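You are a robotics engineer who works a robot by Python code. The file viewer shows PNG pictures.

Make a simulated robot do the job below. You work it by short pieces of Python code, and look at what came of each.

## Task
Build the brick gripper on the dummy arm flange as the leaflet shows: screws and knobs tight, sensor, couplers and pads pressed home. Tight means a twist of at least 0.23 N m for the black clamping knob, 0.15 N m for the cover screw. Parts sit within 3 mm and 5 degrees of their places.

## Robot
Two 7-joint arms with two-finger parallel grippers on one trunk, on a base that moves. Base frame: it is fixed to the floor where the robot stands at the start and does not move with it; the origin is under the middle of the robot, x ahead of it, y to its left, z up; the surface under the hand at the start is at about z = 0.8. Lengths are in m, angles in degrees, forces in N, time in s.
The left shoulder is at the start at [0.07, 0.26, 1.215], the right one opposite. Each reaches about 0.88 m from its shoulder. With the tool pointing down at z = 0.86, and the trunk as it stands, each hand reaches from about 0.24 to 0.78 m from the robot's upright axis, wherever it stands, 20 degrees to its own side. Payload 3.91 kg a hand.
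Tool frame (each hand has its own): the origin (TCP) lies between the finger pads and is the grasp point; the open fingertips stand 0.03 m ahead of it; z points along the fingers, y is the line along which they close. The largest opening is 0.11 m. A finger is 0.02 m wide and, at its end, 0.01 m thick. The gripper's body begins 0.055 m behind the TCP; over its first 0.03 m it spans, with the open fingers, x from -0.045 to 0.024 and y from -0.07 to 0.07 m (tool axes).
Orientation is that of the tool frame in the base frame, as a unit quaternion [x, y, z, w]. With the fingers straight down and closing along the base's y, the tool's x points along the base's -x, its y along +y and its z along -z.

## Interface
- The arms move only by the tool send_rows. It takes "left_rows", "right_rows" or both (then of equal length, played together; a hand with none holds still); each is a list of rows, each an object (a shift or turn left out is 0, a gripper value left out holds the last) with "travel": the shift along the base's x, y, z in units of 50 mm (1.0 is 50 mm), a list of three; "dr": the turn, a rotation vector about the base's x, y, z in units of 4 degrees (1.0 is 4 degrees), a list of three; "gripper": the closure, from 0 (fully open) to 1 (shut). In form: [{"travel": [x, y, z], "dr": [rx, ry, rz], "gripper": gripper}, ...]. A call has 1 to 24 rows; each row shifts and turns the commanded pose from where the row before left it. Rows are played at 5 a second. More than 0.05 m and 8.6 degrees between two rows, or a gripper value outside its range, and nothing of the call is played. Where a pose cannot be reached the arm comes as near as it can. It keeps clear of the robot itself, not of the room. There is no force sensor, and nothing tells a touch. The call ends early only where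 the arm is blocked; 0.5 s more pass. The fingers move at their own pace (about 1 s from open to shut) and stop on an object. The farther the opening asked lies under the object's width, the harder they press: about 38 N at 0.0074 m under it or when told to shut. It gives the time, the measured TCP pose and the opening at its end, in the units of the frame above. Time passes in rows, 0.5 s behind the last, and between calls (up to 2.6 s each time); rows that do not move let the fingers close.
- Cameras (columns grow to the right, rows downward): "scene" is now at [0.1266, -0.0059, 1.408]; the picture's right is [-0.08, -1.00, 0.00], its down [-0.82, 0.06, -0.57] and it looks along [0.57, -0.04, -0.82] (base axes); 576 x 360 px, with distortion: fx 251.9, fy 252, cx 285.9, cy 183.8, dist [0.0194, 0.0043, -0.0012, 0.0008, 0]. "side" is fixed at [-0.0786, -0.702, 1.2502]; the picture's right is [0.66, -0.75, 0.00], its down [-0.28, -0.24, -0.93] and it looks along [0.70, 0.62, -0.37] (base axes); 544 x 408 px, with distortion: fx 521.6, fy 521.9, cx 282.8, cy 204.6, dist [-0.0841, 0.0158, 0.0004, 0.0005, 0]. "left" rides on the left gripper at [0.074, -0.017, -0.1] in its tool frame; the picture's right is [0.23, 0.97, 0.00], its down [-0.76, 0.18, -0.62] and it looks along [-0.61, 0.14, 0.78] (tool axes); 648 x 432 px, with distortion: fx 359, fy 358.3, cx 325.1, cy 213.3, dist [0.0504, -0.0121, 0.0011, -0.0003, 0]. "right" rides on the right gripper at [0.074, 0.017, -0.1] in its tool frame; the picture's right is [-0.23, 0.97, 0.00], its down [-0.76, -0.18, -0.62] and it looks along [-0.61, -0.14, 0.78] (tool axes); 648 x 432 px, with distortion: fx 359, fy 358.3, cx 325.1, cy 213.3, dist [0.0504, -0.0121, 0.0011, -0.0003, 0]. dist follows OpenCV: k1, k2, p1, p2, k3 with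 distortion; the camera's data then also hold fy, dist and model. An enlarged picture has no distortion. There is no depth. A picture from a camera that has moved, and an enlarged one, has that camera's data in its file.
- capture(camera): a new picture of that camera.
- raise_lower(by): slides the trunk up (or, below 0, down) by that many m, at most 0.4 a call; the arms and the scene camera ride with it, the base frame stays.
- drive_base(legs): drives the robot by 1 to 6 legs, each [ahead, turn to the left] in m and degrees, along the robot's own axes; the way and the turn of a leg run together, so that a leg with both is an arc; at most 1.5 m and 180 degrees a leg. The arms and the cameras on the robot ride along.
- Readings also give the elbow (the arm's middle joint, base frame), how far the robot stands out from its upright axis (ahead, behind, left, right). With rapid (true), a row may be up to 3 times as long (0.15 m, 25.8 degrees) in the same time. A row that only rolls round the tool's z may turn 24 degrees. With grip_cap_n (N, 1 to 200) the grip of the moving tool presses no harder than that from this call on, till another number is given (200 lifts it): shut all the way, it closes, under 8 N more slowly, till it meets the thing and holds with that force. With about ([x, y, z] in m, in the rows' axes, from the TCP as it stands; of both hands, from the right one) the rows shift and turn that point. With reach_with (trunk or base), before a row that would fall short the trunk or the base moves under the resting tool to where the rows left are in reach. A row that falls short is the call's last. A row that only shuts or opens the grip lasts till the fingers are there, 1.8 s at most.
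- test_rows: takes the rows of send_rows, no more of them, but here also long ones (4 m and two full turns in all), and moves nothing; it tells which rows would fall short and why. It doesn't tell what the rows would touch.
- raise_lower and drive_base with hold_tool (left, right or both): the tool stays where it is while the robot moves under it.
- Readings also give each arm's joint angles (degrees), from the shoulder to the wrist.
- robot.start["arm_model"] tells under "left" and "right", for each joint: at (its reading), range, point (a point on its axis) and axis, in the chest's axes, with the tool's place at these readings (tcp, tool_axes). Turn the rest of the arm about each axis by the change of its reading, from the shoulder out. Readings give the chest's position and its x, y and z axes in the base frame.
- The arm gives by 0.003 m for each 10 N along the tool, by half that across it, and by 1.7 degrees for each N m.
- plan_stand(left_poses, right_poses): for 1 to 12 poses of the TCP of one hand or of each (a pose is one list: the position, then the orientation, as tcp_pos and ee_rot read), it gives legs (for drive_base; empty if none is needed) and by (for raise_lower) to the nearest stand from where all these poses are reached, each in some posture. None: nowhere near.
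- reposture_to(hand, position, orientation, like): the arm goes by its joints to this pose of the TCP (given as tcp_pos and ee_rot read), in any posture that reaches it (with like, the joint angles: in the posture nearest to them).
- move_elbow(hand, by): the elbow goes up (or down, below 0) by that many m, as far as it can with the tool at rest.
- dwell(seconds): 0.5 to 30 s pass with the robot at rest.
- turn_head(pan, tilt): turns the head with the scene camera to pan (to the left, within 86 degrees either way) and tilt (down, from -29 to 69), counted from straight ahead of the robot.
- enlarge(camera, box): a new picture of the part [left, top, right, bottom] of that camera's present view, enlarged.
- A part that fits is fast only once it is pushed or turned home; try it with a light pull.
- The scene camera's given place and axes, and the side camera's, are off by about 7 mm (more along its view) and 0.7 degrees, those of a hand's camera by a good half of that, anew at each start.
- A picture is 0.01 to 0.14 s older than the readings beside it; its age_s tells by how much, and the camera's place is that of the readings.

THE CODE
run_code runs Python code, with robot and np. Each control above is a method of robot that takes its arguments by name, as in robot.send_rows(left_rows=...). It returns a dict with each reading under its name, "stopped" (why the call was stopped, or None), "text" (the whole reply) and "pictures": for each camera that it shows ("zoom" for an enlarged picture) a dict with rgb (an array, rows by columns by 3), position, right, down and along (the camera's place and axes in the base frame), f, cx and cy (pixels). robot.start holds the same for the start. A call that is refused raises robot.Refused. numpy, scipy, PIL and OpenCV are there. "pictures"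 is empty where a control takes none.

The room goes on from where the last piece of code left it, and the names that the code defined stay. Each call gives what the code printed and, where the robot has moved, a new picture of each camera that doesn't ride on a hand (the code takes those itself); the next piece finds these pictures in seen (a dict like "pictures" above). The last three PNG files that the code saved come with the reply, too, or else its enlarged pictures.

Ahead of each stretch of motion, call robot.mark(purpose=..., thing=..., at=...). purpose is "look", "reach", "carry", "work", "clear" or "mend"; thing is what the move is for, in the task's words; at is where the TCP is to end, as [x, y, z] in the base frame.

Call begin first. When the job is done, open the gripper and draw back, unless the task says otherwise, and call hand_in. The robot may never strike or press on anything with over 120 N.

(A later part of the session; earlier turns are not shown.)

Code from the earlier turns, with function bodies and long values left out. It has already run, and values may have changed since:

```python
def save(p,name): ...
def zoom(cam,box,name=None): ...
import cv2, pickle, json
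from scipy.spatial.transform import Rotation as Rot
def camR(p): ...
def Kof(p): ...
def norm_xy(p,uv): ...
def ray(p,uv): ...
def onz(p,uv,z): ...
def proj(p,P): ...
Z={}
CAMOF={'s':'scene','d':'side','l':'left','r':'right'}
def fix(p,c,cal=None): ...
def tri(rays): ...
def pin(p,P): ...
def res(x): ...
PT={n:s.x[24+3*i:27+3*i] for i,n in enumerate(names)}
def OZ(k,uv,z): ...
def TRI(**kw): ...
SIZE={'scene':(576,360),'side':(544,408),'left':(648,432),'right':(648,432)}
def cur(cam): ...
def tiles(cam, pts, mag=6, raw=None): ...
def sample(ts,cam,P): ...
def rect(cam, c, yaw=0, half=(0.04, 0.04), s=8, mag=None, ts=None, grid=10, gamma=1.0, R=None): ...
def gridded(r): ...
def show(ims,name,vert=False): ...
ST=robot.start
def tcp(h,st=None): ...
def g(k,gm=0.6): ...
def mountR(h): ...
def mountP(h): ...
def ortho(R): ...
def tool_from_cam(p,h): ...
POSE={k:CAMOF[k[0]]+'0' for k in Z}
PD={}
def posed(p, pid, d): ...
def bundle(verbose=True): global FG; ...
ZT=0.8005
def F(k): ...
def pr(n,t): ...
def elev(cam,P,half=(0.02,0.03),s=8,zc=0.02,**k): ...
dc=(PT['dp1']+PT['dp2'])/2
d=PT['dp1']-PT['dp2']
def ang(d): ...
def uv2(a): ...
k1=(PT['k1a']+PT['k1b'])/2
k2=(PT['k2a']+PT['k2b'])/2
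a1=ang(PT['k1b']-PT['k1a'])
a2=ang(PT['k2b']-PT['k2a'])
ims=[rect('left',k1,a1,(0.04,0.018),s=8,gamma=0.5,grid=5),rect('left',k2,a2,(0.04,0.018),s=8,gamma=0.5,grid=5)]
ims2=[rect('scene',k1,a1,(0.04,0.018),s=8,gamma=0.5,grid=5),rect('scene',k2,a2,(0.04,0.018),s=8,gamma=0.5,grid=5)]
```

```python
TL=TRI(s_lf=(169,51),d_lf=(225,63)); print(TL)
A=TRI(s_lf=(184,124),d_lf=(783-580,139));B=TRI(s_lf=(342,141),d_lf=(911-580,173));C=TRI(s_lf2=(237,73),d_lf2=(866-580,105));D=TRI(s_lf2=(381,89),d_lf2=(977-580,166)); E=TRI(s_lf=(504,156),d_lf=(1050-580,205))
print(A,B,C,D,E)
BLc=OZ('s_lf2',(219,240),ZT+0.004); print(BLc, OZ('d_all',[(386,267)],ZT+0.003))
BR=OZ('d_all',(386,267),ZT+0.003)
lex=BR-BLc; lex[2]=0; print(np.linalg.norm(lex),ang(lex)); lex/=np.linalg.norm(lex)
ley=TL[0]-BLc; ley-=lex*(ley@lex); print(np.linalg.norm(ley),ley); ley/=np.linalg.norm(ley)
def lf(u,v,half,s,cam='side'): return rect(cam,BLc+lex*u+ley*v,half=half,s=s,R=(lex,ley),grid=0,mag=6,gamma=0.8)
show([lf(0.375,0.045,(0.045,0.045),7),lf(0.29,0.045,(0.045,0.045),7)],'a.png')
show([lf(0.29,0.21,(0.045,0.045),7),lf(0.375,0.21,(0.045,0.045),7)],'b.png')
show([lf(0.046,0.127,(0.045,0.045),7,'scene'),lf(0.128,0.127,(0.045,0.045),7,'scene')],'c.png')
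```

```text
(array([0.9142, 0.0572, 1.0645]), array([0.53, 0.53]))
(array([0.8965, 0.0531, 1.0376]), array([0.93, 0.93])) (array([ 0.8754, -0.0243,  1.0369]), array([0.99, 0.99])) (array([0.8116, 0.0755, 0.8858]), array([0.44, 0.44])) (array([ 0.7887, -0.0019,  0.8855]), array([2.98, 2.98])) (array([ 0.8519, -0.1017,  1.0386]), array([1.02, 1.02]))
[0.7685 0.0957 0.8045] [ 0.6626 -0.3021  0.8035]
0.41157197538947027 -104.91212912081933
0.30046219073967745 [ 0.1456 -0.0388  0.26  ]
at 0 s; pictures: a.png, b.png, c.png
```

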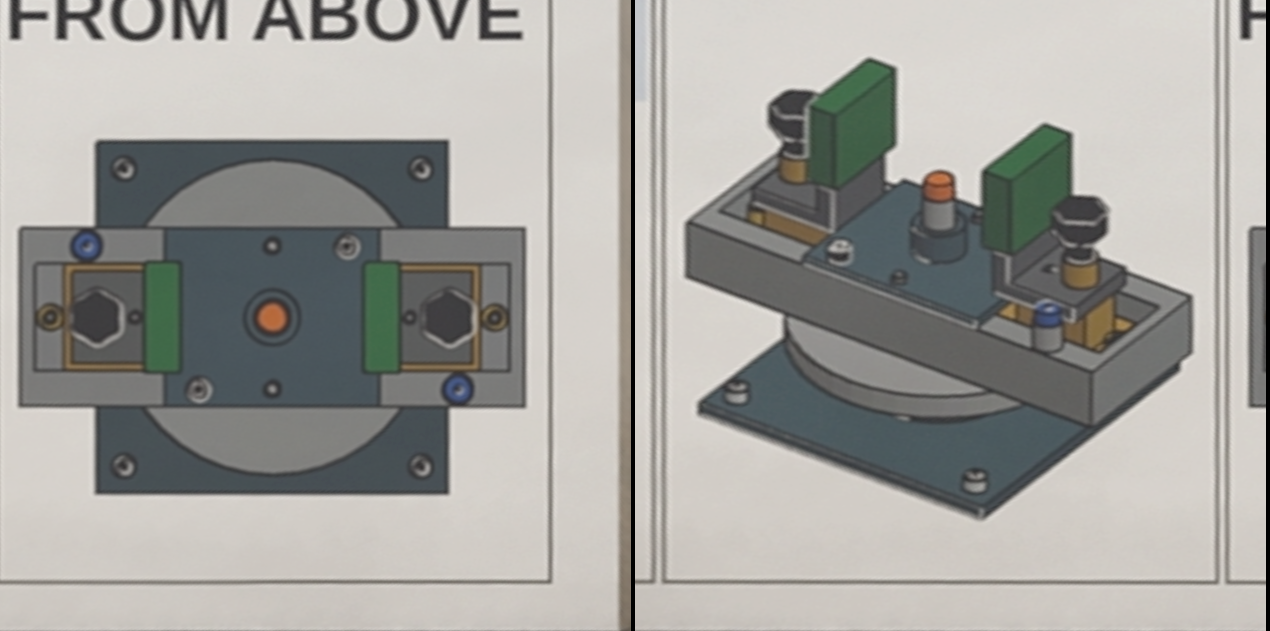

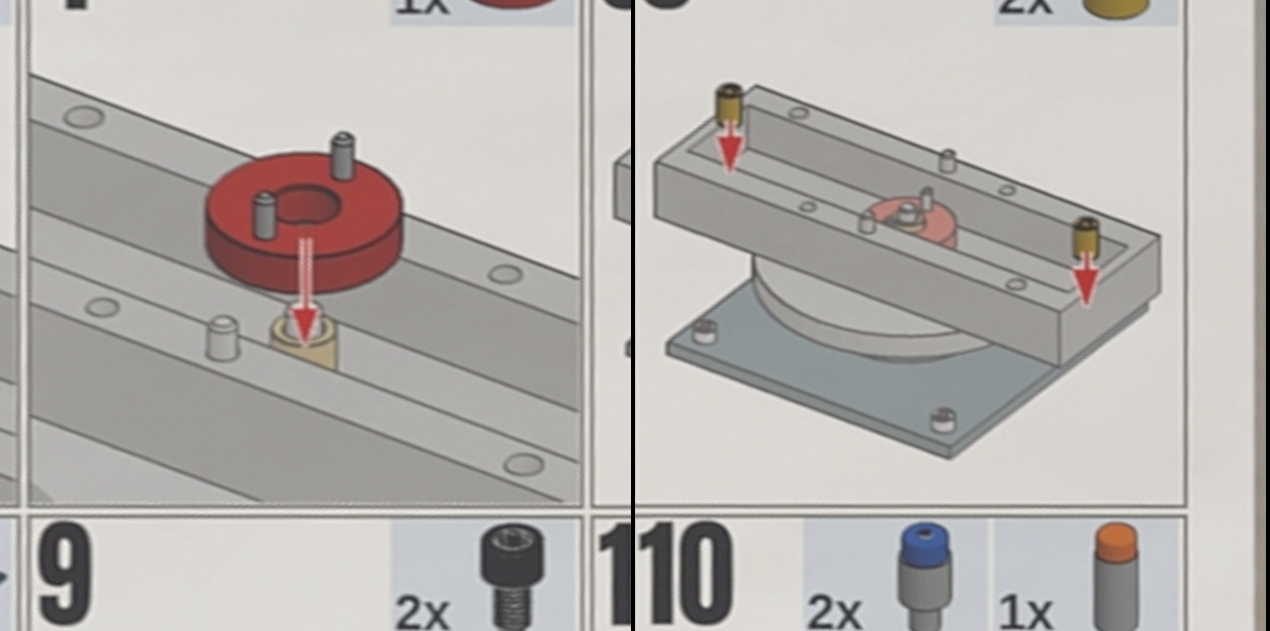

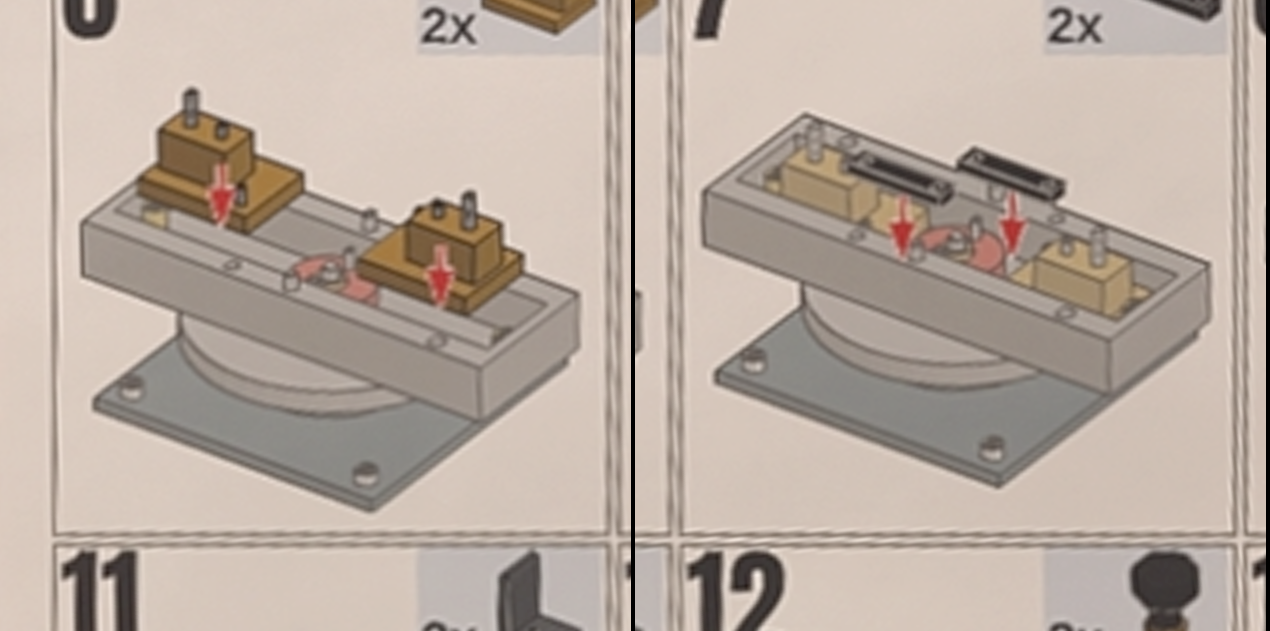

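```python
AM=robot.start['arm_model']
def Rz(a): return Rot.from_euler('z',a,degrees=True).as_matrix()
R0=np.diag([-1.,1,-1])
def RT(psi): return Rz(psi)@R0
def quat(R): return Rot.from_matrix(R).as_quat()
def rodr(a,t):
    K=np.array([[0,-a[2],a[1]],[a[2],0,-a[0]],[-a[1],a[0],0]]); return np.eye(3)+np.sin(t)*K+(1-np.cos(t))*K@K
AMX={h:(np.array(AM[h]['at']),np.array(AM[h]['point']),np.array([np.array(a)/np.linalg.norm(a) for a in AM[h]['axis']]),np.array(AM[h]['tcp']),ortho(np.array(AM[h]['tool_axes']).T),np.array(AM[h]['range'])) for h in AM}
def fk(h,q,jac=False):
    at,pt,ax,t,Ra,rg=AMX[h]; R=np.eye(3); p=np.zeros(3); O=[];A=[]
    for i in range(7):
        O.append(R@pt[i]+p); A.append(R@ax[i])
        Ri=rodr(ax[i],np.radians(q[i]-at[i])); p=p+R@(pt[i]-Ri@pt[i]); R=R@Ri
    P=R@t+p; RR=R@Ra
    if not jac: return P,RR,np.array(O)
    J=np.array([np.r_[np.cross(A[i],P-O[i]),A[i]] for i in range(7)]).T
    return P,RR,J
def ik(h,P,R,q0,it=60):
    rg=AMX[h][5]; q=np.array(q0,float); W=np.array([1,1,1,.2,.2,.2])
    for _ in range(it):
        p,r,J=fk(h,q,True); e=np.r_[P-p,Rot.from_matrix(R@r.T).as_rotvec()]*W
        if np.linalg.norm(e)<2e-4: return q,True
        J=J*W[:,None]
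        for k in range(2):
            dq=J.T@np.linalg.solve(J@J.T+1e-4*np.eye(6),e)
            bad=((q<=rg[:,0]+1e-6)&(dq<0))|((q>=rg[:,1]-1e-6)&(dq>0)); J[:,bad]=0
        q=np.clip(q+np.degrees(dq)/max(1,np.abs(dq).max()/0.3),rg[:,0],rg[:,1])
    return q,False
def toch(P,R,stand):
    x,y,th,tr=stand; return Rz(-th)@(np.array(P)-[x,y,1.215+tr]),Rz(-th)@R
for h in AM:
    O=fk(h,AMX[h][0])[2]; print(h,np.linalg.norm(O[3]-O[1]),np.linalg.norm(O[5]-O[3]),np.linalg.norm(AMX[h][3]-O[5]))
def pose(P,psi): return list(np.round(P,4))+list(np.round(quat(RT(psi)),4))
FC=(PT['pN']+PT['pF'])/2; print(FC,ang(PT['pF']-PT['pN']),ang(PT['bFL']-PT['bFR']),ang(PT['bNL']-PT['bNR']),(PT['bFL']+PT['bFR']+PT['bNL']+PT['bNR'])/4)
print(PT['lp2'],PT['dw2'],PT['y2'])
L=[pose([0.654,0.386,0.835],-22),pose([0.938,0.275,0.845],-102),pose([0.90,0.162,0.835],18.7),pose([0.851,0.49,0.835],-62),pose([0.84,0.388,0.835],-15),pose([0.783,0.552,0.85],-8),pose([0.635,0.545,0.87],-120),pose([0.55,0.2,0.89],-105),pose([0.527,0.09,0.9],-15)]
Rr=[pose([0.694,-0.43,0.84],-20),pose([0.508,-0.416,0.835],-77),pose([0.36,-0.135,0.845],-141),pose([0.345,-0.34,0.87],-34),pose([0.372,0.102,0.835],-15),pose([0.5,-0.02,0.89],-105),pose([0.527,0.09,0.9],-15)]
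print(robot.plan_stand(left_poses=L)['text']); print(robot.plan_stand(left_poses=L,right_poses=Rr)['text']); print(robot.plan_stand(right_poses=Rr)['text'])
```

```text
left 0.37958423307613814 0.25458311020175717 0.19000002631578766
right 0.37961846635800006 0.25458405291769554 0.19000002631578766
[0.5273 0.0901 0.8955] -14.920307730775896 74.85168880246665 74.91157871490717 [0.5275 0.09   0.816 ]
[0.9398 0.3142 0.8245] [0.9383 0.2824 0.8472] [0.8394 0.3879 0.82  ]
legs: [[0.0, 45.0], [0.3182, 0.0], [0.0, -75.0]]
by: 0.0
legs: [[0.0, 14.0], [0.3092, 0.0], [0.0, -29.0]]
by: 0.2
legs: [[0.0, 18.4], [0.2372, 0.0], [0.0, -18.4]]
by: 0.1
at 0 s; pictures: scene, side
```

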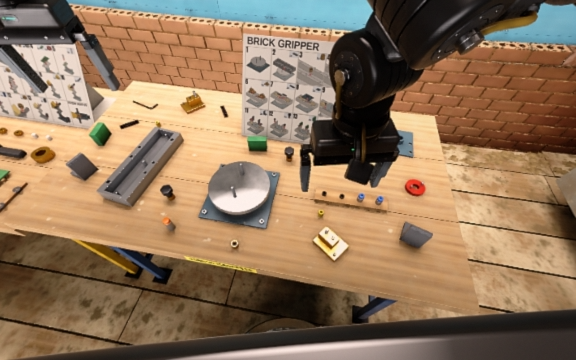

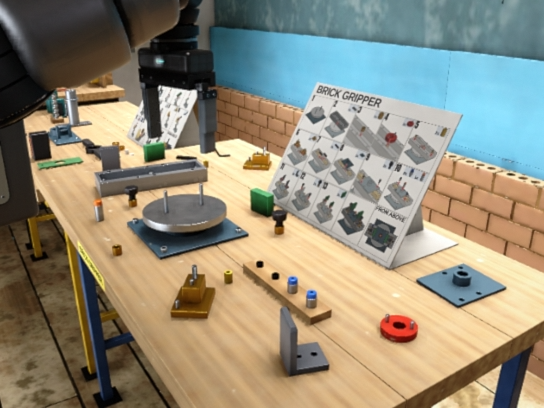

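```python
TH=-14.9; HX=uv2(75.1); HY=uv2(165.1); HO=np.array([0.5274,0.0901,0.8510])
def Hp(x,y,z): return HO+(HX*x+HY*y+np.array([0,0,z]))/1000
def ab(P): return (Rz(-TH)@np.array(P,float).T).T
show([rect('scene',Rz(TH)@np.array([0.3,0.25,ZT]),75.1,(0.65,0.12),s=1,grid=50,mag=2)],'a.png')
PL=dict(hous=('left',[0.654,0.386,0.84],-22.2),housP=('left',Hp(0,0,40),-104.9),housU=('left',Hp(0,0,95),-104.9),
 bushL=('left',[0.372,0.102,0.835],-60),bushR=('right',[0.372,0.102,0.835],-15),cenR=('right',Hp(0,0,42),-14.9),cenL=('left',Hp(0,0,42),-14.9),
 disc=('right',[0.508,-0.416,0.835],-76.8),y1=('right',[0.4425,-0.128,0.84],-105),y1P=('right',Hp(-116,0,50),-104.9),y2=('left',[0.84,0.388,0.84],-60),y2P=('left',Hp(116,0,50),-104.9),
 sl1=('right',[0.365,-0.133,0.85],-141.4),sl1P=('right',Hp(85,0,60),-104.9),sl2=('left',[0.943,0.274,0.85],-59),sl2P=('left',Hp(-85,0,60),-104.9),
 k1=('left',[0.90,0.162,0.835],18.7),k1b=('left',[0.90,0.162,0.835],-161.3),k2=('left',[0.851,0.49,0.835],-62),cov=('right',[0.694,-0.43,0.84],-60),
 sc1=('right',[0.50,-0.146,0.845],-15),co2=('right',[0.462,-0.29,0.85],-15),sens=('left',[0.435,0.27,0.855],-60),
 j1=('right',[0.348,-0.342,0.88],-33.7),j2=('left',[0.635,0.548,0.88],-29.8),kn1=('right',[0.65,-0.059,0.865],-15),kn2=('left',[0.53,0.288,0.865],-15),knP=('left',Hp(95,0,120),-14.9),knPR=('right',Hp(-95,0,120),-14.9),
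 p1=('right',[0.703,0.04,0.86],-95),p2=('left',[0.783,0.552,0.86],-8),pU=('left',Hp(59,0,200),-14.9))
rng=np.random.default_rng(0)
def solve(h,P,psi,stand,n=6):
    Pc,Rc=toch(P,RT(psi),stand); at,_,_,_,_,rg=AMX[h]; best=None
    for i in range(n):
        q0=at.copy(); q0[6]=0
        if i: q0=np.clip(q0+rng.normal(0,25,7)*[1,1,1,1,1,1,3],rg[:,0],rg[:,1])
        q,ok=ik(h,Pc,Rc,q0)
        if ok:
            m=np.min(np.minimum(q-rg[:,0],rg[:,1]-q))
            if best is None or m>best[0]: best=(m,q)
    return best
for a_,b_,tr in [(0.12,0.2226,0.0),(0.12,0.2226,0.1)]:
    xy=Rz(TH)@np.array([a_,b_,0]); st=(xy[0],xy[1],TH,tr); print(st)
    for k,(h,P,psi) in PL.items():
        b=solve(h,P,psi,st); print(' ',k,None if b is None else (round(b[0]),np.round(b[1]).astype(int).tolist()))
```

```text
(np.float64(0.1732028892747949), np.float64(0.18425938007836437), -14.9, 0.0)
  hous (19, [93, 47, -121, 120, -64, -12, 153])
  housP (17, [97, -5, -111, 114, -67, -2, 117])
  housU (19, [107, -4, -110, 118, -64, 5, 121])
  bushL None
  bushR (5, [85, -18, -118, 134, -74, -22, -120])
  cenR (12, [94, -4, -108, 114, -72, -3, -153])
  cenL None
  disc (2, [106, 53, -145, 94, -47, 7, -170])
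  y1 (9, [94, 29, -128, 135, -60, -22, -82])
  y1P (14, [99, 13, -114, 130, -67, -7, -66])
  y2 (23, [92, 35, -122, 73, -61, 10, 86])
  y2P (14, [99, 13, -114, 130, -67, -7, 114])
  sl1 None
  sl1P (7, [98, -16, -106, 101, -70, 4, -64])
  sl2 None
  sl2P (8, [96, -15, -105, 100, -73, 3, 115])
  k1 None
  k1b None
  k2 (24, [92, 43, -123, 68, -60, 13, 71])
  cov None
  sc1 None
  co2 (19, [95, 58, -121, 120, -65, -11, 149])
  sens None
  j1 (1, [121, 78, -146, 132, -66, -12, 157])
  j2 (15, [108, 74, -129, 123, -69, -8, 121])
  kn1 (6, [87, 14, -103, 90, -76, -3, 166])
  kn2 (0, [83, 26, -105, 141, -84, -18, -155])
  knP (12, [116, 8, -118, 132, -56, 4, -151])
  knPR (6, [131, -5, -141, 132, -25, 5, -151])
  p1 (17, [92, -6, -117, 71, -65, 11, -112])
  p2 (20, [97, 59, -122, 87, -64, 5, 125])
  pU (16, [128, 5, -113, 128, -52, 19, -149])
(np.float64(0.1732028892747949), np.float64(0.18425938007836437), -14.9, 0.1)
  hous (28, [77, 44, -118, 107, -56, -20, 142])
  housP (17, [84, -6, -118, 104, -64, -12, 108])
  housU (18, [91, -5, -115, 110, -66, -7, 114])
  bushL None
  bushR (7, [66, -11, -123, 118, -77, -34, -138])
  cenR (13, [88, -8, -124, 105, -58, -10, -159])
  cenL (11, [94, -12, -132, 106, -48, -7, -156])
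  disc (1, [90, 48, -146, 82, -34, 6, -170])
  y1 (22, [74, 33, -120, 120, -62, -31, -97])
  y1P (15, [83, 13, -116, 119, -69, -19, -77])
  y2 (27, [79, 30, -120, 60, -54, 9, 80])
  y2P (22, [87, 11, -122, 119, -62, -18, 104])
  sl1 (11, [76, 33, -133, 133, -56, -41, -52])
  sl1P (8, [79, -15, -107, 90, -76, -11, -75])
  sl2 None
  sl2P (6, [84, -17, -114, 92, -68, -6, 108])
  k1 None
  k1b None
  k2 (29, [76, 38, -116, 52, -55, 11, 63])
  cov None
  sc1 (10, [67, 36, -102, 110, -72, -26, 162])
  co2 (22, [70, 56, -106, 107, -62, -20, 138])
  sens (1, [80, -1, -142, 134, -55, -42, 171])
  j1 (13, [90, 73, -134, 120, -50, -21, 148])
  j2 (24, [73, 72, -108, 112, -60, -17, 111])
  kn1 (12, [74, 13, -101, 78, -72, -12, 155])
  kn2 (2, [83, 20, -131, 127, -57, -30, -170])
  knP (15, [100, 6, -123, 125, -57, -9, -157])
  knPR (15, [96, 9, -117, 125, -65, -10, -157])
  p1 (15, [78, -8, -114, 55, -65, 2, -124])
  p2 (29, [80, 55, -117, 76, -55, 2, 121])
  pU (17, [113, 2, -118, 127, -55, 3, -150])
at 0 s; pictures: a.png
```

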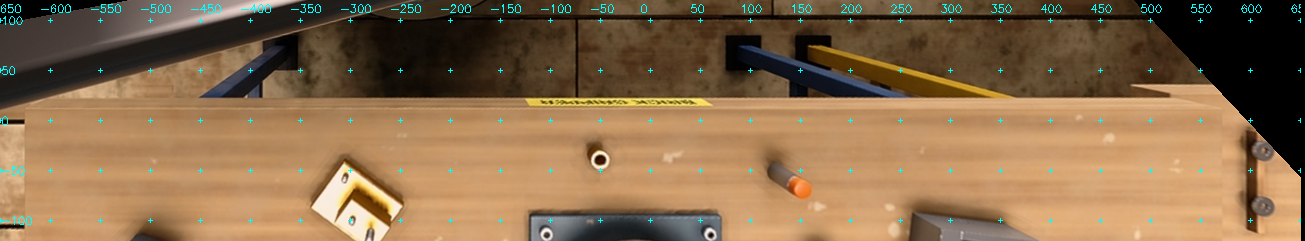

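```python
def solve2(h,P,stand,n=5,tilt=None):
    # wrist roll free: returns margin and the yaw at which joint 7 reads 0
    at,pt,ax,t,Ra,rg=AMX[h]; rg2=rg.copy(); rg2[6]=[-999,999]; AMX[h]=(at,pt,ax,t,Ra,rg2); best=None
    try:
        Pc,Rc=toch(P,RT(-180),stand)
        for i in range(n):
            q0=np.array([95,25,-118,105,-62,0,0.])
            if i: q0=np.clip(q0+rng.normal(0,22,7),rg[:,0],rg[:,1])
            q,ok=ik(h,Pc,Rc,q0,it=80)
            if ok:
                m=np.min(np.minimum(q-rg[:,0],rg[:,1]-q)[:6])
                if best is None or m>best[0]: best=(m,q)
    finally: AMX[h]=(at,pt,ax,t,Ra,rg)
    return best
keys=['sl2','k1','cov','k2','p2','sl1','sens','kn2','j1','sc1','cenL','cenR','bushR','sl2P','sl1P','hous','disc']
for a_,b_,th in [(0.0,0.0,0.0),(0.16,0.2226,TH),(0.16,0.18,TH)]:
    xy=Rz(TH)@np.array([a_,b_,0]); print(a_,b_,th,xy)
    for k in keys:
        h,P,psi=PL[k]; out=[]
        for tr in [-0.1,-0.05,0,0.05,0.1,0.15]:
            b=solve2(h,P,(xy[0],xy[1],th,tr),n=3); out.append('   --  ' if b is None else '%2d/%4d'%(b[0],b[1][6]))
        print('  %6s'%k,*out)
```

```text
0.0 0.0 0.0 [0. 0. 0.]
     sl2    --      --      --      --      --      --  
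      k1    --      --      --      --      --      --  
     cov    --      --      --      --      --      --  
      k2    --      --      --      --      --      --  
      p2    --      --      --      --      --      --  
     sl1  9/  25 12/  22 17/  18 20/  12 22/   6 20/   0
    sens 15/  -7 21/  -9 22/ -12 21/ -16 26/ -22 29/ -29
     kn2 19/ -23 19/ -25 23/ -27 21/ -29 25/ -34 29/ -40
      j1  1/  -7  3/  -9  8/ -13 13/ -18 20/ -24 28/ -31
     sc1 21/  -1 23/  -4 22/  -8 25/ -12 23/ -16 23/ -21
    cenL 13/  -5 16/  -6 22/  -6 22/ -10 25/ -13 24/ -16
    cenR  5/  -6  4/  -6  3/  -7  2/  -9  0/ -13  0/ -62
   bushR  5/  24  4/  22  5/  15  5/   9  5/   2  3/  -1
    sl2P 12/   0 17/   8 20/   1 19/  -2 19/  -5 18/ -12
    sl1P    --      --      --      --      --      --  
    hous 14/ -56 14/ -56 15/ -57 16/ -60  7/ -56    --  
    disc 17/ -42 19/ -43 23/ -46 25/ -50 22/ -50 23/ -53
0.16 0.2226 -14.9 [0.2119 0.174  0.    ]
     sl2 16/ -37 16/ -37 17/ -39 15/ -45    --      --  
      k1 16/ -25 19/ -25 20/ -30 12/ -29    --      --  
     cov 11/ -76 11/ -74 10/ -74 10/ -74 19/ -84  3/ -75
      k2 16/ -40 18/ -40 18/ -40 17/ -41 29/ -48 31/ -52
      p2  8/ -41 15/ -42 20/ -43 16/ -44 15/ -45 28/ -56
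     sl1    --      --      --      --    6/  -5 14/ -20
    sens    --      --      --      --    5/  66 11/  49
     kn2    --      --      --    3/  42 11/  33 18/  22
      j1    --      --    6/ -55 12/ -61 12/ -67 11/ -71
     sc1  3/  -2  7/  -6 12/ -10 18/ -16 18/ -22 16/ -29
    cenL 17/  55 15/  54 14/  50 15/  46 15/  41 16/  34
    cenR 17/  25 16/  24 15/  21 15/  17 15/  11 14/   5
   bushR    --      --    0/  57  0/  48  4/  37  7/  25
    sl2P  7/  51  6/  50  5/  48  4/  45  5/  39  5/  33
    sl1P  7/  22  6/  21  5/  19  4/  16  5/  10  3/   6
    hous  7/   7 10/   4 15/   0 20/  -5 21/ -13 27/ -18
    disc 12/ -66 14/ -67 18/ -71 16/ -78 11/ -71 20/ -75
0.16 0.18 -14.9 [0.2009 0.1328 0.    ]
     sl2 15/ -41 15/ -41 13/ -41 12/ -49    --      --  
      k1 16/ -28 20/ -28 18/ -29 15/ -31  1/ -27    --  
     cov 16/ -73 13/ -69 13/ -69 25/ -78 10/ -69 16/ -80
      k2 16/ -47 16/ -47 19/ -52 26/ -53 25/ -60 22/ -74
      p2  7/ -50 15/ -50 15/ -50 22/ -55 14/ -51 24/ -55
     sl1    --      --      --      --    7/   8 15/  -7
    sens    --      --      --      --    3/  60 13/  39
     kn2    --      --      --    2/  32 10/  23 19/  11
      j1    --      --    0/ -42  6/ -49 14/ -57 21/ -63
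     sc1  4/   4  8/   0 13/  -3 19/  -9 19/ -15 18/ -23
    cenL 11/  55 12/  54 14/  50 17/  47 18/  42 19/  33
    cenR 12/  24 11/  22 10/  19  9/  16  9/  11 11/   2
   bushR    --      --      --    0/  44  0/  35  7/  21
    sl2P 12/  54 12/  53 11/  50 10/  47 10/  42 11/  35
    sl1P  1/  19  0/  18  0/  15  0/  10  0/   2  0/   0
    hous  9/  -1 13/  -4 18/  -9 19/ -13 21/ -19 27/ -25
    disc 14/ -57 16/ -59 14/ -61 25/ -66 20/ -67 29/ -72
at 0 s; pictures: none, as the robot has not moved
```

```python
src=r'''
def view(cam,pts,mag=None,pad=8):
    # one undistorted mosaic of enlarged pictures covering the 3D points
    raw=robot.capture(camera=cam)['pictures'][cam]; p=fix(raw,cam); W,H=SIZE[cam]; pts=np.array(pts,float).reshape(-1,3)
    uv=proj(p,pts).reshape(-1,2); lo=np.maximum(uv.min(0)-pad,0); hi=np.minimum(uv.max(0)+pad,[W,H])
    if (hi-lo).min()<4: return None
    if mag is None: mag=float(np.clip(1100/max(hi-lo),2.5,6))
    tw,th=int(W/mag),int(H/mag); ts=[]
    nx=1 if hi[0]-lo[0]<=tw else int(np.ceil((hi[0]-lo[0]-tw)/(tw*0.8)))+1
    ny=1 if hi[1]-lo[1]<=th else int(np.ceil((hi[1]-lo[1]-th)/(th*0.8)))+1
    for i in range(nx):
        for j in range(ny):
            l=(lo[0]+hi[0]-tw)/2 if nx==1 else lo[0]+i*(hi[0]-lo[0]-tw)/(nx-1); t=(lo[1]+hi[1]-th)/2 if ny==1 else lo[1]+j*(hi[1]-lo[1]-th)/(ny-1)
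            l=int(np.clip(l,0,W-tw)); t=int(np.clip(t,0,H-th))
            ts.append(robot.enlarge(camera=cam,box=[l,t,l+tw,t+th])['pictures']['zoom'])
    n=norm_xy(p,[lo,hi,[lo[0],hi[1]],[hi[0],lo[1]]]); n0=n.min(0); n1=n.max(0); f=raw['f']*mag
    w,h=((n1-n0)*f).astype(int); X,Y=np.meshgrid(np.arange(w)/f+n0[0],np.arange(h)/f+n0[1])
    acc=np.zeros((h,w,3),np.float32); ws=np.zeros((h,w),np.float32)
    for t in ts:
        u=(X*t['f']+t['cx']).astype(np.float32); v=(Y*t['f']+t['cy']).astype(np.float32); hh,ww=t['rgb'].shape[:2]
        wt=np.clip(np.minimum(np.minimum(u,ww-1-u),np.minimum(v,hh-1-v)),0,60)
        acc+=cv2.remap(t['rgb'],u,v,cv2.INTER_CUBIC).astype(np.float32)*wt[...,None]; ws+=wt
    V=dict(rgb=(acc/np.maximum(ws,1e-6)[...,None]).astype(np.uint8),position=raw['position'],right=raw['right'],down=raw['down'],along=raw['along'],f=f,cx=-n0[0]*f,cy=-n0[1]*f,cam=cam,pd=np.zeros(6))
    V['hands']={h:(TOOL[h][0].copy(),TOOL[h][1].copy(),GAP[h]) for h in TOOL}
    V['valid']=ws>0
    return V
def VQ(V): return fix(posed(V,V['cam']+'0',V['pd']),V['cam'])
class Model:
    def __init__(s): s.box=[];s.cyl=[];s.seg=[];s.circ=[];s.sil=[]
    def B(s,x0,x1,y0,y1,z0,z1,e='tbv'):
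        s.box.append((np.array([x0,y0,z0])/1e3,np.array([x1,y1,z1])/1e3))
        if 't' in e: s.Q(x0,x1,y0,y1,z1)
        if 'b' in e: s.Q(x0,x1,y0,y1,z0)
        if 'v' in e:
            for x in(x0,x1):
                for y in(y0,y1): s.S((x,y,z0),(x,y,z1))
        return s
    def S(s,a,b): s.seg.append((np.array(a)/1e3,np.array(b)/1e3)); return s
    def Q(s,x0,x1,y0,y1,z):
        c=[(x0,y0,z),(x1,y0,z),(x1,y1,z),(x0,y1,z)]
        for i in range(4): s.S(c[i],c[(i+1)%4])
        return s
    def O(s,x,y,z,r): s.circ.append(np.array([x,y,z,r])/1e3); return s
    def C(s,x,y,r,z0,z1,e='tbs',ch=0):
        s.cyl.append(np.array([x,y,r,z0,z1-ch])/1e3)
        if ch: s.cyl.append(np.array([x,y,r-ch,z0,z1])/1e3)
        if 't' in e: s.O(x,y,z1,r-ch)
        if 'b' in e: s.O(x,y,z0,r)
        if 's' in e: s.sil.append(np.array([x,y,r,z0,z1-ch])/1e3)
        return s
    def pts(s,o,step):
        X=[];T=[]
        for a,b in s.seg:
            L=np.linalg.norm(b-a); n=max(2,int(L/step)); t=(np.arange(n)+.5)/n; X.append(a+t[:,None]*(b-a)); T.append(np.tile((b-a)/L,(n,1)))
        for x,y,z,r in s.circ:
            n=max(16,int(2*np.pi*r/step)); t=np.arange(n)*2*np.pi/n; X.append(np.c_[x+r*np.cos(t),y+r*np.sin(t),np.full(n,z)]); T.append(np.c_[-np.sin(t),np.cos(t),np.zeros(n)])
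        for x,y,r,z0,z1 in s.sil:
            d=o[:2]-[x,y]; D=np.linalg.norm(d)
            if D<=r*1.05: continue
            for sg in(1,-1):
                t=np.arctan2(d[1],d[0])+sg*np.arccos(r/D); n=max(3,int((z1-z0)/step)); z=z0+(np.arange(n)+.5)/n*(z1-z0)
                X.append(np.c_[np.full(n,x+r*np.cos(t)),np.full(n,y+r*np.sin(t)),z]); T.append(np.tile([0,0,1.],(n,1)))
        return np.vstack(X),np.vstack(T)
    def hides(s,X,o,eps=0.0003):
        d=o-X; hid=np.zeros(len(X),bool); d=np.where(np.abs(d)<1e-9,1e-9,d)
        for lo,hi in s.box:
            t0=(lo+eps-X)/d; t1=(hi-eps-X)/d; a=np.minimum(t0,t1).max(1); b=np.maximum(t0,t1).min(1); hid|=(a<b)&(b>0)&(a<1)
        for x,y,r,z0,z1 in s.cyl:
            q=X[:,:2]-[x,y]; A=(d[:,:2]**2).sum(1); Bq=(q*d[:,:2]).sum(1); Cq=(q**2).sum(1)-(r-eps)**2; D=Bq*Bq-A*Cq; sq=np.sqrt(np.maximum(D,0))
            t0=(z0+eps-X[:,2])/d[:,2]; t1=(z1-eps-X[:,2])/d[:,2]
            a=np.maximum((-Bq-sq)/A,np.minimum(t0,t1)); b=np.minimum((-Bq+sq)/A,np.maximum(t0,t1)); hid|=(D>0)&(a<b)&(b>0)&(a<1)
        return hid
    def bbox(s):
        X=s.pts(np.array([1.,0,1]),0.004)[0]; lo,hi=X.min(0),X.max(0); return np.array([[x,y,z] for x in(lo[0],hi[0]) for y in(lo[1],hi[1]) for z in(lo[2],hi[2])])
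def handmodel(gap,own):
    m=Model(); g=gap*500
    for sg in(1,-1):
        a,b=sorted([sg*(g-0.7),sg*(g+11.5)]); m.B(-11,11,a,b,-55,31,'')
        a,b=sorted([sg*(g-0.7),sg*(g+16.5)]); m.B(-11,11,a,b,-55,3,'')
    m.B(-19,19,-62,62,-70,-47,''); m.B(-30,25,-62,62,-110,-66,'')
    if not own: m.B(40,105,-45,45,-135,-80,''); m.C(0,0,50,-260,-100,'')
    return m
def visible(V,Q,Xw,others):
    o=Q['position']; hid=np.zeros(len(Xw),bool)
    for m,(P,R) in others: hid|=m.hides((Xw-P)@R,(o-P)@R)
    for h,(P,R,gap) in V['hands'].items(): hid|=handmodel(gap,h==V['cam']).hides((Xw-P)@R,(o-P)@R)
    uv=pin(Q,Xw); H,W=V['rgb'].shape[:2]
    ok=~hid&(uv[:,0]>6)&(uv[:,0]<W-7)&(uv[:,1]>6)&(uv[:,1]<H-7)
    ok[ok]&=V['valid'][uv[ok,1].astype(int),uv[ok,0].astype(int)]
    return ok
def edges(V,m,P,R,rng_mm,others=(),step=0.0015):
    Q=VQ(V); X,T=m.pts((Q['position']-P)@R,step); Xw=X@R.T+P
    ok=visible(V,Q,Xw,[(m,(P,R))]+list(others)); X,T,Xw=X[ok],T[ok],Xw[ok]
    if len(X)==0: return None
    uv=pin(Q,Xw); t=pin(Q,Xw+T@R.T*1e-4)-uv; t/=np.linalg.norm(t,axis=1,keepdims=True); n=np.c_[-t[:,1],t[:,0]]
    ppm=Q['f']/((Xw-Q['position'])@Q['along']).mean()/1000; K=max(3,int(rng_mm*ppm))
    if 'g' not in V: V['g']=cv2.GaussianBlur((255*(V['rgb']/255.)**0.65).astype(np.float32),(0,0),0.9)
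    ks=np.arange(-K-2,K+3); prof=0
    for j in(-2,0,2):
        S=uv[:,None,:]+ks[None,:,None]*n[:,None,:]+j*t[:,None,:]
        prof=prof+cv2.remap(V['g'],S[...,0].astype(np.float32),S[...,1].astype(np.float32),cv2.INTER_LINEAR,borderMode=cv2.BORDER_REPLICATE)/3
    G=np.linalg.norm(prof[:,2:]-prof[:,:-2],axis=2); Gi=G[:,1:-1]; pk=(Gi>=G[:,:-2])&(Gi>=G[:,2:])
    sc=np.where(pk,np.minimum(Gi,45)+0.1*Gi,0)*np.exp(-0.5*(ks[2:-2]/(0.8*K))**2); i=sc.argmax(1); r=np.arange(len(X))
    a,b,c=G[r,i],G[r,i+1],G[r,i+2]; off=ks[2:-2][i]+np.clip(0.5*(a-c)/np.minimum(a-2*b+c,-1e-6),-.5,.5)
    good=(b>7)&pk[r,i]
    return dict(X=X[good],n=n[good],m=(uv+off[:,None]*n)[good],w=np.minimum(b[good]/30,1),Q=Q,ppm=ppm,N=len(X))
def fit(m,P,R,views,sig=(5,5,0.001,0.001,0.001,5),others=(),ranges=(3,2,1.2,0.7,0.5),step=0.0015,verbose=True,name=''):
    P0=np.array(P,float); Ri=R.copy(); x=np.zeros(6); sg=np.r_[np.array(sig[:3])/1e3,np.radians(sig[3:])]; views=[V for V in views if V is not None]
    def ps(x): return P0+x[:3],Rot.from_rotvec(x[3:]).as_matrix()@Ri
    for rg in ranges:
        E=[e for e in [edges(V,m,*ps(x),rg,others,step) for V in views] if e is not None and len(e['X'])]
        if not E: print('nothing seen',name); return ps(x)
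        def res(y,pri=True):
            P,R=ps(y*sg); r=[((pin(e['Q'],e['X']@R.T+P)-e['m'])*e['n']).sum(1)/e['ppm'] for e in E]
            return r
        y=x/sg
        for it in range(6):
            r=np.concatenate(res(y)); J=np.array([(np.concatenate(res(y+np.eye(6)[k]*1e-3))-r)/1e-3 for k in range(6)]).T
            w=np.concatenate([e['w'] for e in E])/(1+(r/(rg*0.3))**2)/0.5**2
            y=y-np.linalg.solve(J.T@(J*w[:,None])+np.eye(6),J.T@(w*r)+y)
        x=y*sg
    if verbose:
        rr=res(y); P,R=ps(x)
        print(name,'P',P,'d',np.round(x[:3]*1e3,2),'rot',np.round(np.degrees(x[3:]),2),'yaw %.2f'%ang(R[:,0]),' '.join('%d/%d:%.2f'%((np.abs(r)<0.3).sum(),e['N'],np.median(np.abs(r))) for r,e in zip(rr,E)))
    return ps(x)
def draw(V,objs,others=(),gamma=0.75,maxw=900,step=0.001,cols=((0,255,0),(255,0,255),(0,200,255),(255,255,0))):
    Q=VQ(V); im=(255*(V['rgb']/255.)**gamma).astype(np.uint8); k=min(maxw/max(im.shape[:2]),2.0); im=cv2.resize(im,None,fx=k,fy=k,interpolation=cv2.INTER_AREA if k<1 else cv2.INTER_CUBIC)
    for i,(m,(P,R)) in enumerate(objs):
        X,T=m.pts((Q['position']-P)@R,step); Xw=X@R.T+P; ok=visible(V,Q,Xw,list(objs)+list(others))
        for u,v in (pin(Q,Xw[ok])+.5)*k-.5: cv2.circle(im,(int(round(u*16)),int(round(v*16))),14,cols[i%len(cols)],-1,cv2.LINE_AA,4)
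    return im
def box_of(m,P,R): return m.bbox()@R.T+P
M={}
m=Model().B(-136,136,-48,48,0,8,'b').B(-136,136,29,48,0,36,'').B(-136,136,-48,-29,0,36,'').B(-136,-128,-48,48,0,36,'').B(128,136,-48,48,0,36,'').Q(-136,136,-48,48,36).Q(-128,128,-29,29,36)
for x,y,r in[(0,38.5,4.6),(0,-38.5,4.6),(40,38.5,4.5),(-40,-38.5,4.5),(-100,38.5,5.45),(100,-38.5,5.45)]: m.O(x,y,36,r)
for x in(-136,136):
    for y in(-48,48): m.S((x,y,0),(x,y,36))
m.C(0,0,4.75,8,30,'ts',1.4).C(120,0,2.85,8,26,'ts',1.3).C(-120,0,2.85,8,26,'ts',1.3); M['hous']=m
m=Model().C(0,0,85,-13,0,'t').C(0,38.5,3.8,0,44.5,'ts',1.3).C(0,-38.5,3.8,0,44.5,'ts',1.3).B(-95,95,-95,95,-50.5,-43.5,'')
for x in(-80,80):
    for y in(-80,80): m.C(x,y,6.2,-43,-35.2,'ts')
M['flange']=m
M['bush']=Model().C(0,0,8.9,0,16).O(0,0,16,5.6)
M['sleeve']=Model().C(0,0,7,0,19.5).O(0,0,19.5,3.3)
M['disc']=Model().C(0,0,27,0,12).O(0,0,12,9.6).C(0,18.5,2.85,12,24,'ts',1.3).C(0,-18.5,2.85,12,24,'ts',1.3)
M['slide']=Model().B(-36,36,-27.8,27.8,0,10.5).B(-32,13,-13.6,13.6,10.5,37,'tv').C(-20,0,4,37,59.3,'ts',0.8).C(0.8,0,2.85,37,46,'ts',1.3).C(27.5,-18.5,2.85,10.5,23.8,'ts',1.3)
M['link']=Model().B(-30.5,30.5,-6.6,6.6,0,7.7).O(24,0,7.7,3.7).O(-24,0,7.7,3.7)
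m=Model().B(-57.5,57.5,-48,48,0,5.8).C(0,0,15,5.8,22,'ts').O(0,0,22,9.7)
for x,y in[(0,38.5),(0,-38.5),(40,38.5),(-40,-38.5)]: m.O(x,y,5.8,4.7)
M['cover']=m
M['screw']=Model().C(0,0,6.4,0,8.6)
M['coupler']=Model().C(0,0,8.4,0,16,'bs').C(0,0,7.5,16,25.2,'s').O(0,0,25.2,2.3).O(0,0,16,8.4)
M['sensor']=Model().C(0,0,8.9,0,36,'tbs').C(0,0,8.4,36,45,'ts')
M['jaw']=Model().B(0,9,-24.5,24.5,0,69.5,'bv').B(9,53,-24.5,24.5,0,9.4).B(1.2,7.8,-22.9,22.9,69.5,74.7,'t').Q(0,9,-24.5,24.5,69.5).O(40.7,0,9.4,4.7).O(20,0,9.4,3.5)
M['pad']=Model().B(-9.3,9.3,-29.5,29.5,0,49.4)
m=Model().C(0,0,9.8,0,15.5,'bs').C(0,0,7.7,15.5,31,'s').C(0,0,14,31,45.6,'')
for i in range(6):
    a,b=np.radians(60*i-30+6),np.radians(60*i+30-6); r=13.2/np.cos(np.radians(24)); m.S((r*np.cos(a),r*np.sin(a),45.2),(r*np.cos(b),r*np.sin(b),45.2))
M['knob']=m
'''
open('lib1.py','w').write(src); exec(src)
TOOL={h:tool_from_cam(robot.capture(camera=h)['pictures'][h],h) for h in ['left','right']}; GAP={'left':0.11,'right':0.11}
def at(x,y,yaw=0,z=None): return (np.array([x,y,ZT if z is None else z]),Rz(yaw))
OB=dict(hous=at(0.6540,0.3862,-22.3),flange=(HO.copy(),Rz(75.1)))
Vs=[view(c,box_of(M['hous'],*OB['hous'])) for c in['left','scene','side']]
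OB['hous']=fit(M['hous'],*OB['hous'],Vs,sig=(5,5,2,.001,.001,5),name='hous')
show([draw(V,[(M['hous'],OB['hous'])],maxw=650,step=0.003) for V in Vs[:2]],'a.png')
Vs=[view(c,box_of(M['flange'],*OB['flange'])) for c in['right','scene','side']]
OB['flange']=fit(M['flange'],*OB['flange'],Vs,sig=(5,5,2,.001,.001,5),name='flange')
show([draw(V,[(M['flange'],OB['flange'])],maxw=650,step=0.003) for V in Vs[1:]],'b.png')
```

```text
hous P [0.6546 0.3863 0.7997] d [ 0.61  0.14 -0.8 ] rot [0.   0.   0.06] yaw -22.24 1124/1386:0.16 837/1448:0.23 949/1372:0.15
flange P [0.5282 0.0907 0.8494] d [ 0.83  0.64 -1.63] rot [-0.    0.   -0.04] yaw 75.06 196/322:0.23 184/617:0.43 336/593:0.24
at 0 s; pictures: a.png, b.png
```

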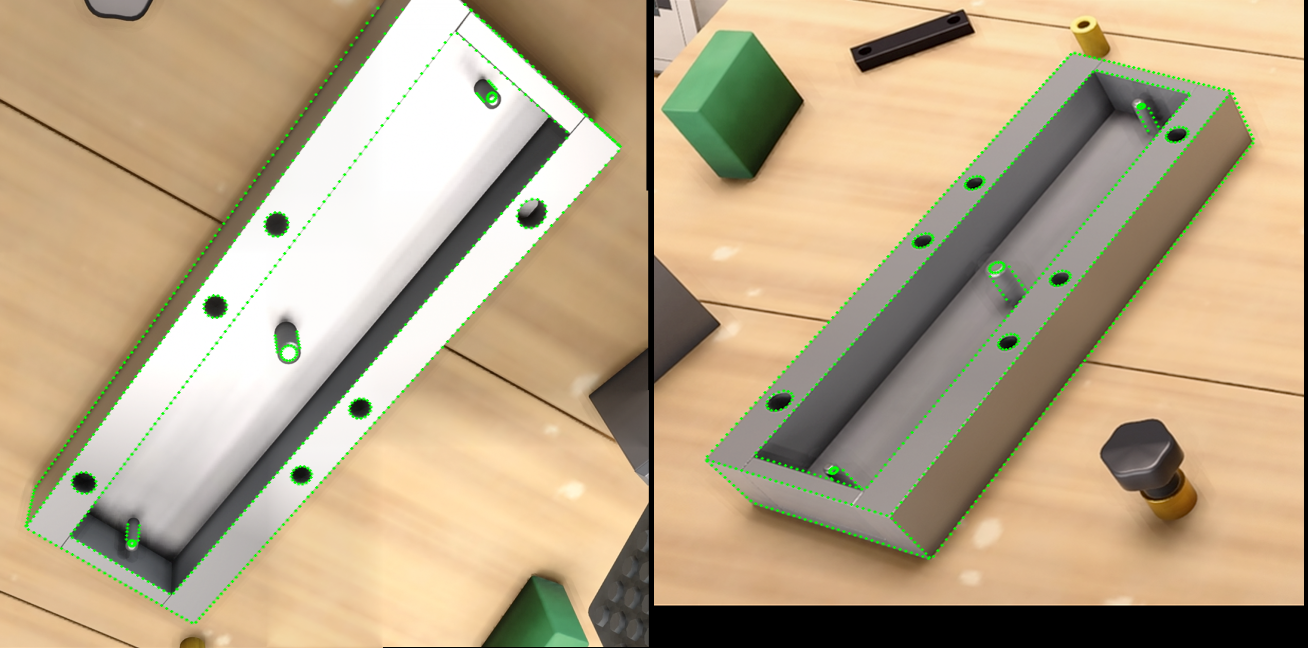

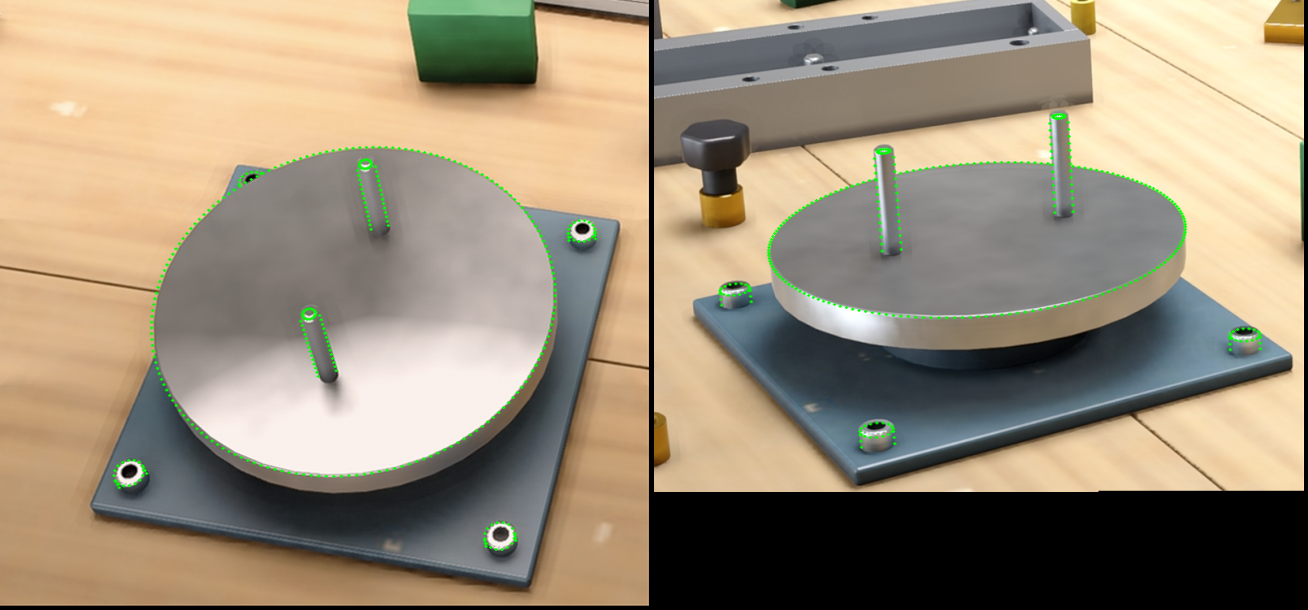

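```python
src2=r'''
LOG=[]
def Rof(v): return Rot.from_rotvec(np.radians([v[4],v[5],0])).as_matrix()@RT(v[3])
def W(P=None,psi=None,g=None,v=0.04,tilt=None,n=None,d=None): return dict(P=P,psi=psi,g=g,v=v,tilt=tilt,n=n,d=d)
def path(h,wps,smooth=True,dmax=8.2):
    s=[np.r_[CMD[h],GCMD[h]]]
    for w in wps:
        a=s[-1]; b=a.copy()
        if w['P'] is not None: b[:3]=w['P']
        if w['d'] is not None: b[:3]+=np.array(w['d'])/1000
        if w['psi'] is not None: b[3]=w['psi']
        if w['tilt'] is not None: b[4:6]=w['tilt']
        if w['g'] is not None: b[6]=w['g']
        n=w['n'] or int(np.ceil(max(np.linalg.norm(b[:3]-a[:3])/w['v'],np.linalg.norm(b[3:6]-a[3:6])/dmax,1)-1e-9))
        s+=[a+(b-a)*(i+1)/n for i in range(n)]
    s=np.array(s)
    if smooth and len(s)>2:
        e=np.vstack([s[:1],s[:1],s,s[-1:],s[-1:]]); t=0.25*e[:-2]+0.5*e[1:-1]+0.25*e[2:]; t[:,6]=e[1:-1,6]; s=t
        while len(s)>2 and np.abs(s[-1]-s[-2]).max()<1e-9: s=s[:-1]
    return s
def torows(s):
    rows=[]
    for a,b in zip(s[:-1],s[1:]):
        r=dict(travel=[float(x) for x in (b[:3]-a[:3])/0.05],dr=[float(x) for x in np.degrees(Rot.from_matrix(Rof(b)@Rof(a).T).as_rotvec())/4])
        if abs(b[6]-a[6])>1e-9: r['gripper']=float(np.clip(1-b[6]/0.11,0,1))
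        rows.append(r)
    return rows
def update(r,quiet=False,hands=('left','right')):
    global ST
    ST=r
    for h in ['left','right']:
        TOOL[h]=tool_from_cam(robot.capture(camera=h)['pictures'][h],h); GAP[h]=r[h+'_finger_gap']
        p,R=tcp(h,r); c=CMD[h]; Rc=Rof(c)
        e1=(p-c[:3])*1e3; e2=(TOOL[h][0]-c[:3])*1e3; r1=np.degrees(Rot.from_matrix(R@Rc.T).as_rotvec()); r2=np.degrees(Rot.from_matrix(TOOL[h][1]@Rc.T).as_rotvec())
        LOG.append((r['time_s'],h,c.copy(),e1,e2,r1,r2,GAP[h],r[h+'_joint angles']))
        if h in hands and not quiet: print('t=%.1f'%r['time_s'],h,'cmd',c[:4],'read-cmd',np.round(e1,1),np.round(r1,2),'cam-cmd',np.round(e2,1),np.round(r2,2),'gap %.1f'%(GAP[h]*1e3),'q',np.round(r[h+'_joint angles']).astype(int).tolist())
    if r['stopped']: print('STOPPED:',r['stopped'],'\n',r['text'])
def test(left=None,right=None,**k):
    S={h:path(h,w,smooth=False,dmax=60) for h,w in(('left',left),('right',right)) if w}
    kw={h+'_rows':torows(s) for h,s in S.items()}; print(robot.test_rows(**kw)['text'])
def TW(P=None,psi=None,**k): return W(P,psi,n=k.pop('n',1),**k)
def go(left=None,right=None,smooth=True,quiet=False,dmax=8.2,**kw):
    S={h:path(h,w,smooth,dmax) for h,w in(('left',left),('right',right)) if w}; n=max(len(s) for s in S.values())
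    for h in S: S[h]=np.vstack([S[h]]+[S[h][-1:]]*(n-len(S[h])))
    nc=int(np.ceil((n-1)/24)); cuts=np.linspace(0,n-1,nc+1).round().astype(int)
    for a,b in zip(cuts[:-1],cuts[1:]):
        r=robot.send_rows(**{h+'_rows':torows(s[a:b+1]) for h,s in S.items()},**kw)
        for h,s in S.items(): CMD[h]=s[b,:6].copy(); GCMD[h]=s[b,6]
        if r['stopped'] or b==n-1: update(r,quiet,tuple(S))
        if r['stopped']: raise RuntimeError('stopped')
    return r
def grip(h,g,**kw): return go(**{h:[W(g=g,n=1)]},smooth=False,**kw)
def mark(purpose,thing,P): robot.mark(purpose=purpose,thing=thing,at=[float(x) for x in P[:3]])
def vw(cam,name,pose=None,**k): return view(cam,box_of(M[name.rstrip('12')],*(pose or OB[name])),**k)
def MO(name): return (M[name.rstrip('12')],OB[name])
'''
open('lib2.py','w').write(src2); exec(src2)
m=Model().C(0,0,84.7,-13,0,'t').C(0,38.5,3.8,0,46,'ts',1.3).C(0,-38.5,3.8,0,46,'ts',1.3).B(-95,95,-95,95,-50,-43,'')
for x in(-80,80):
    for y in(-80,80): m.C(x,y,6.2,-43,-34.3,'ts')
M['flange']=m
OB['flange']=fit(M['flange'],*OB['flange'],Vs,sig=(5,5,2,.001,.001,5),name='flange')
CMD={'left':np.array([0.5443,0.3238,1.1755,0,0,0]),'right':np.array([0.3671,-0.1194,1.0843,0,0,0])}; GCMD={'left':0.11,'right':0.11}
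hp=OB['hous'][0]; hy=ang(OB['hous'][1][:,0])
test(left=[TW([hp[0],hp[1],0.892],hy,n=3),TW([hp[0],hp[1],0.838]),TW([hp[0],hp[1],0.95]),TW(Hp(0,0,100),-104.9,n=4),TW(Hp(0,0,38))])
```

```text
flange P [0.5278 0.0902 0.8496] d [-0.41 -0.5   0.26] rot [-0.    0.   -0.03] yaw 75.03 212/323:0.19 302/621:0.30 394/597:0.18
every row is in reach
at 0 s; pictures: scene, side
```

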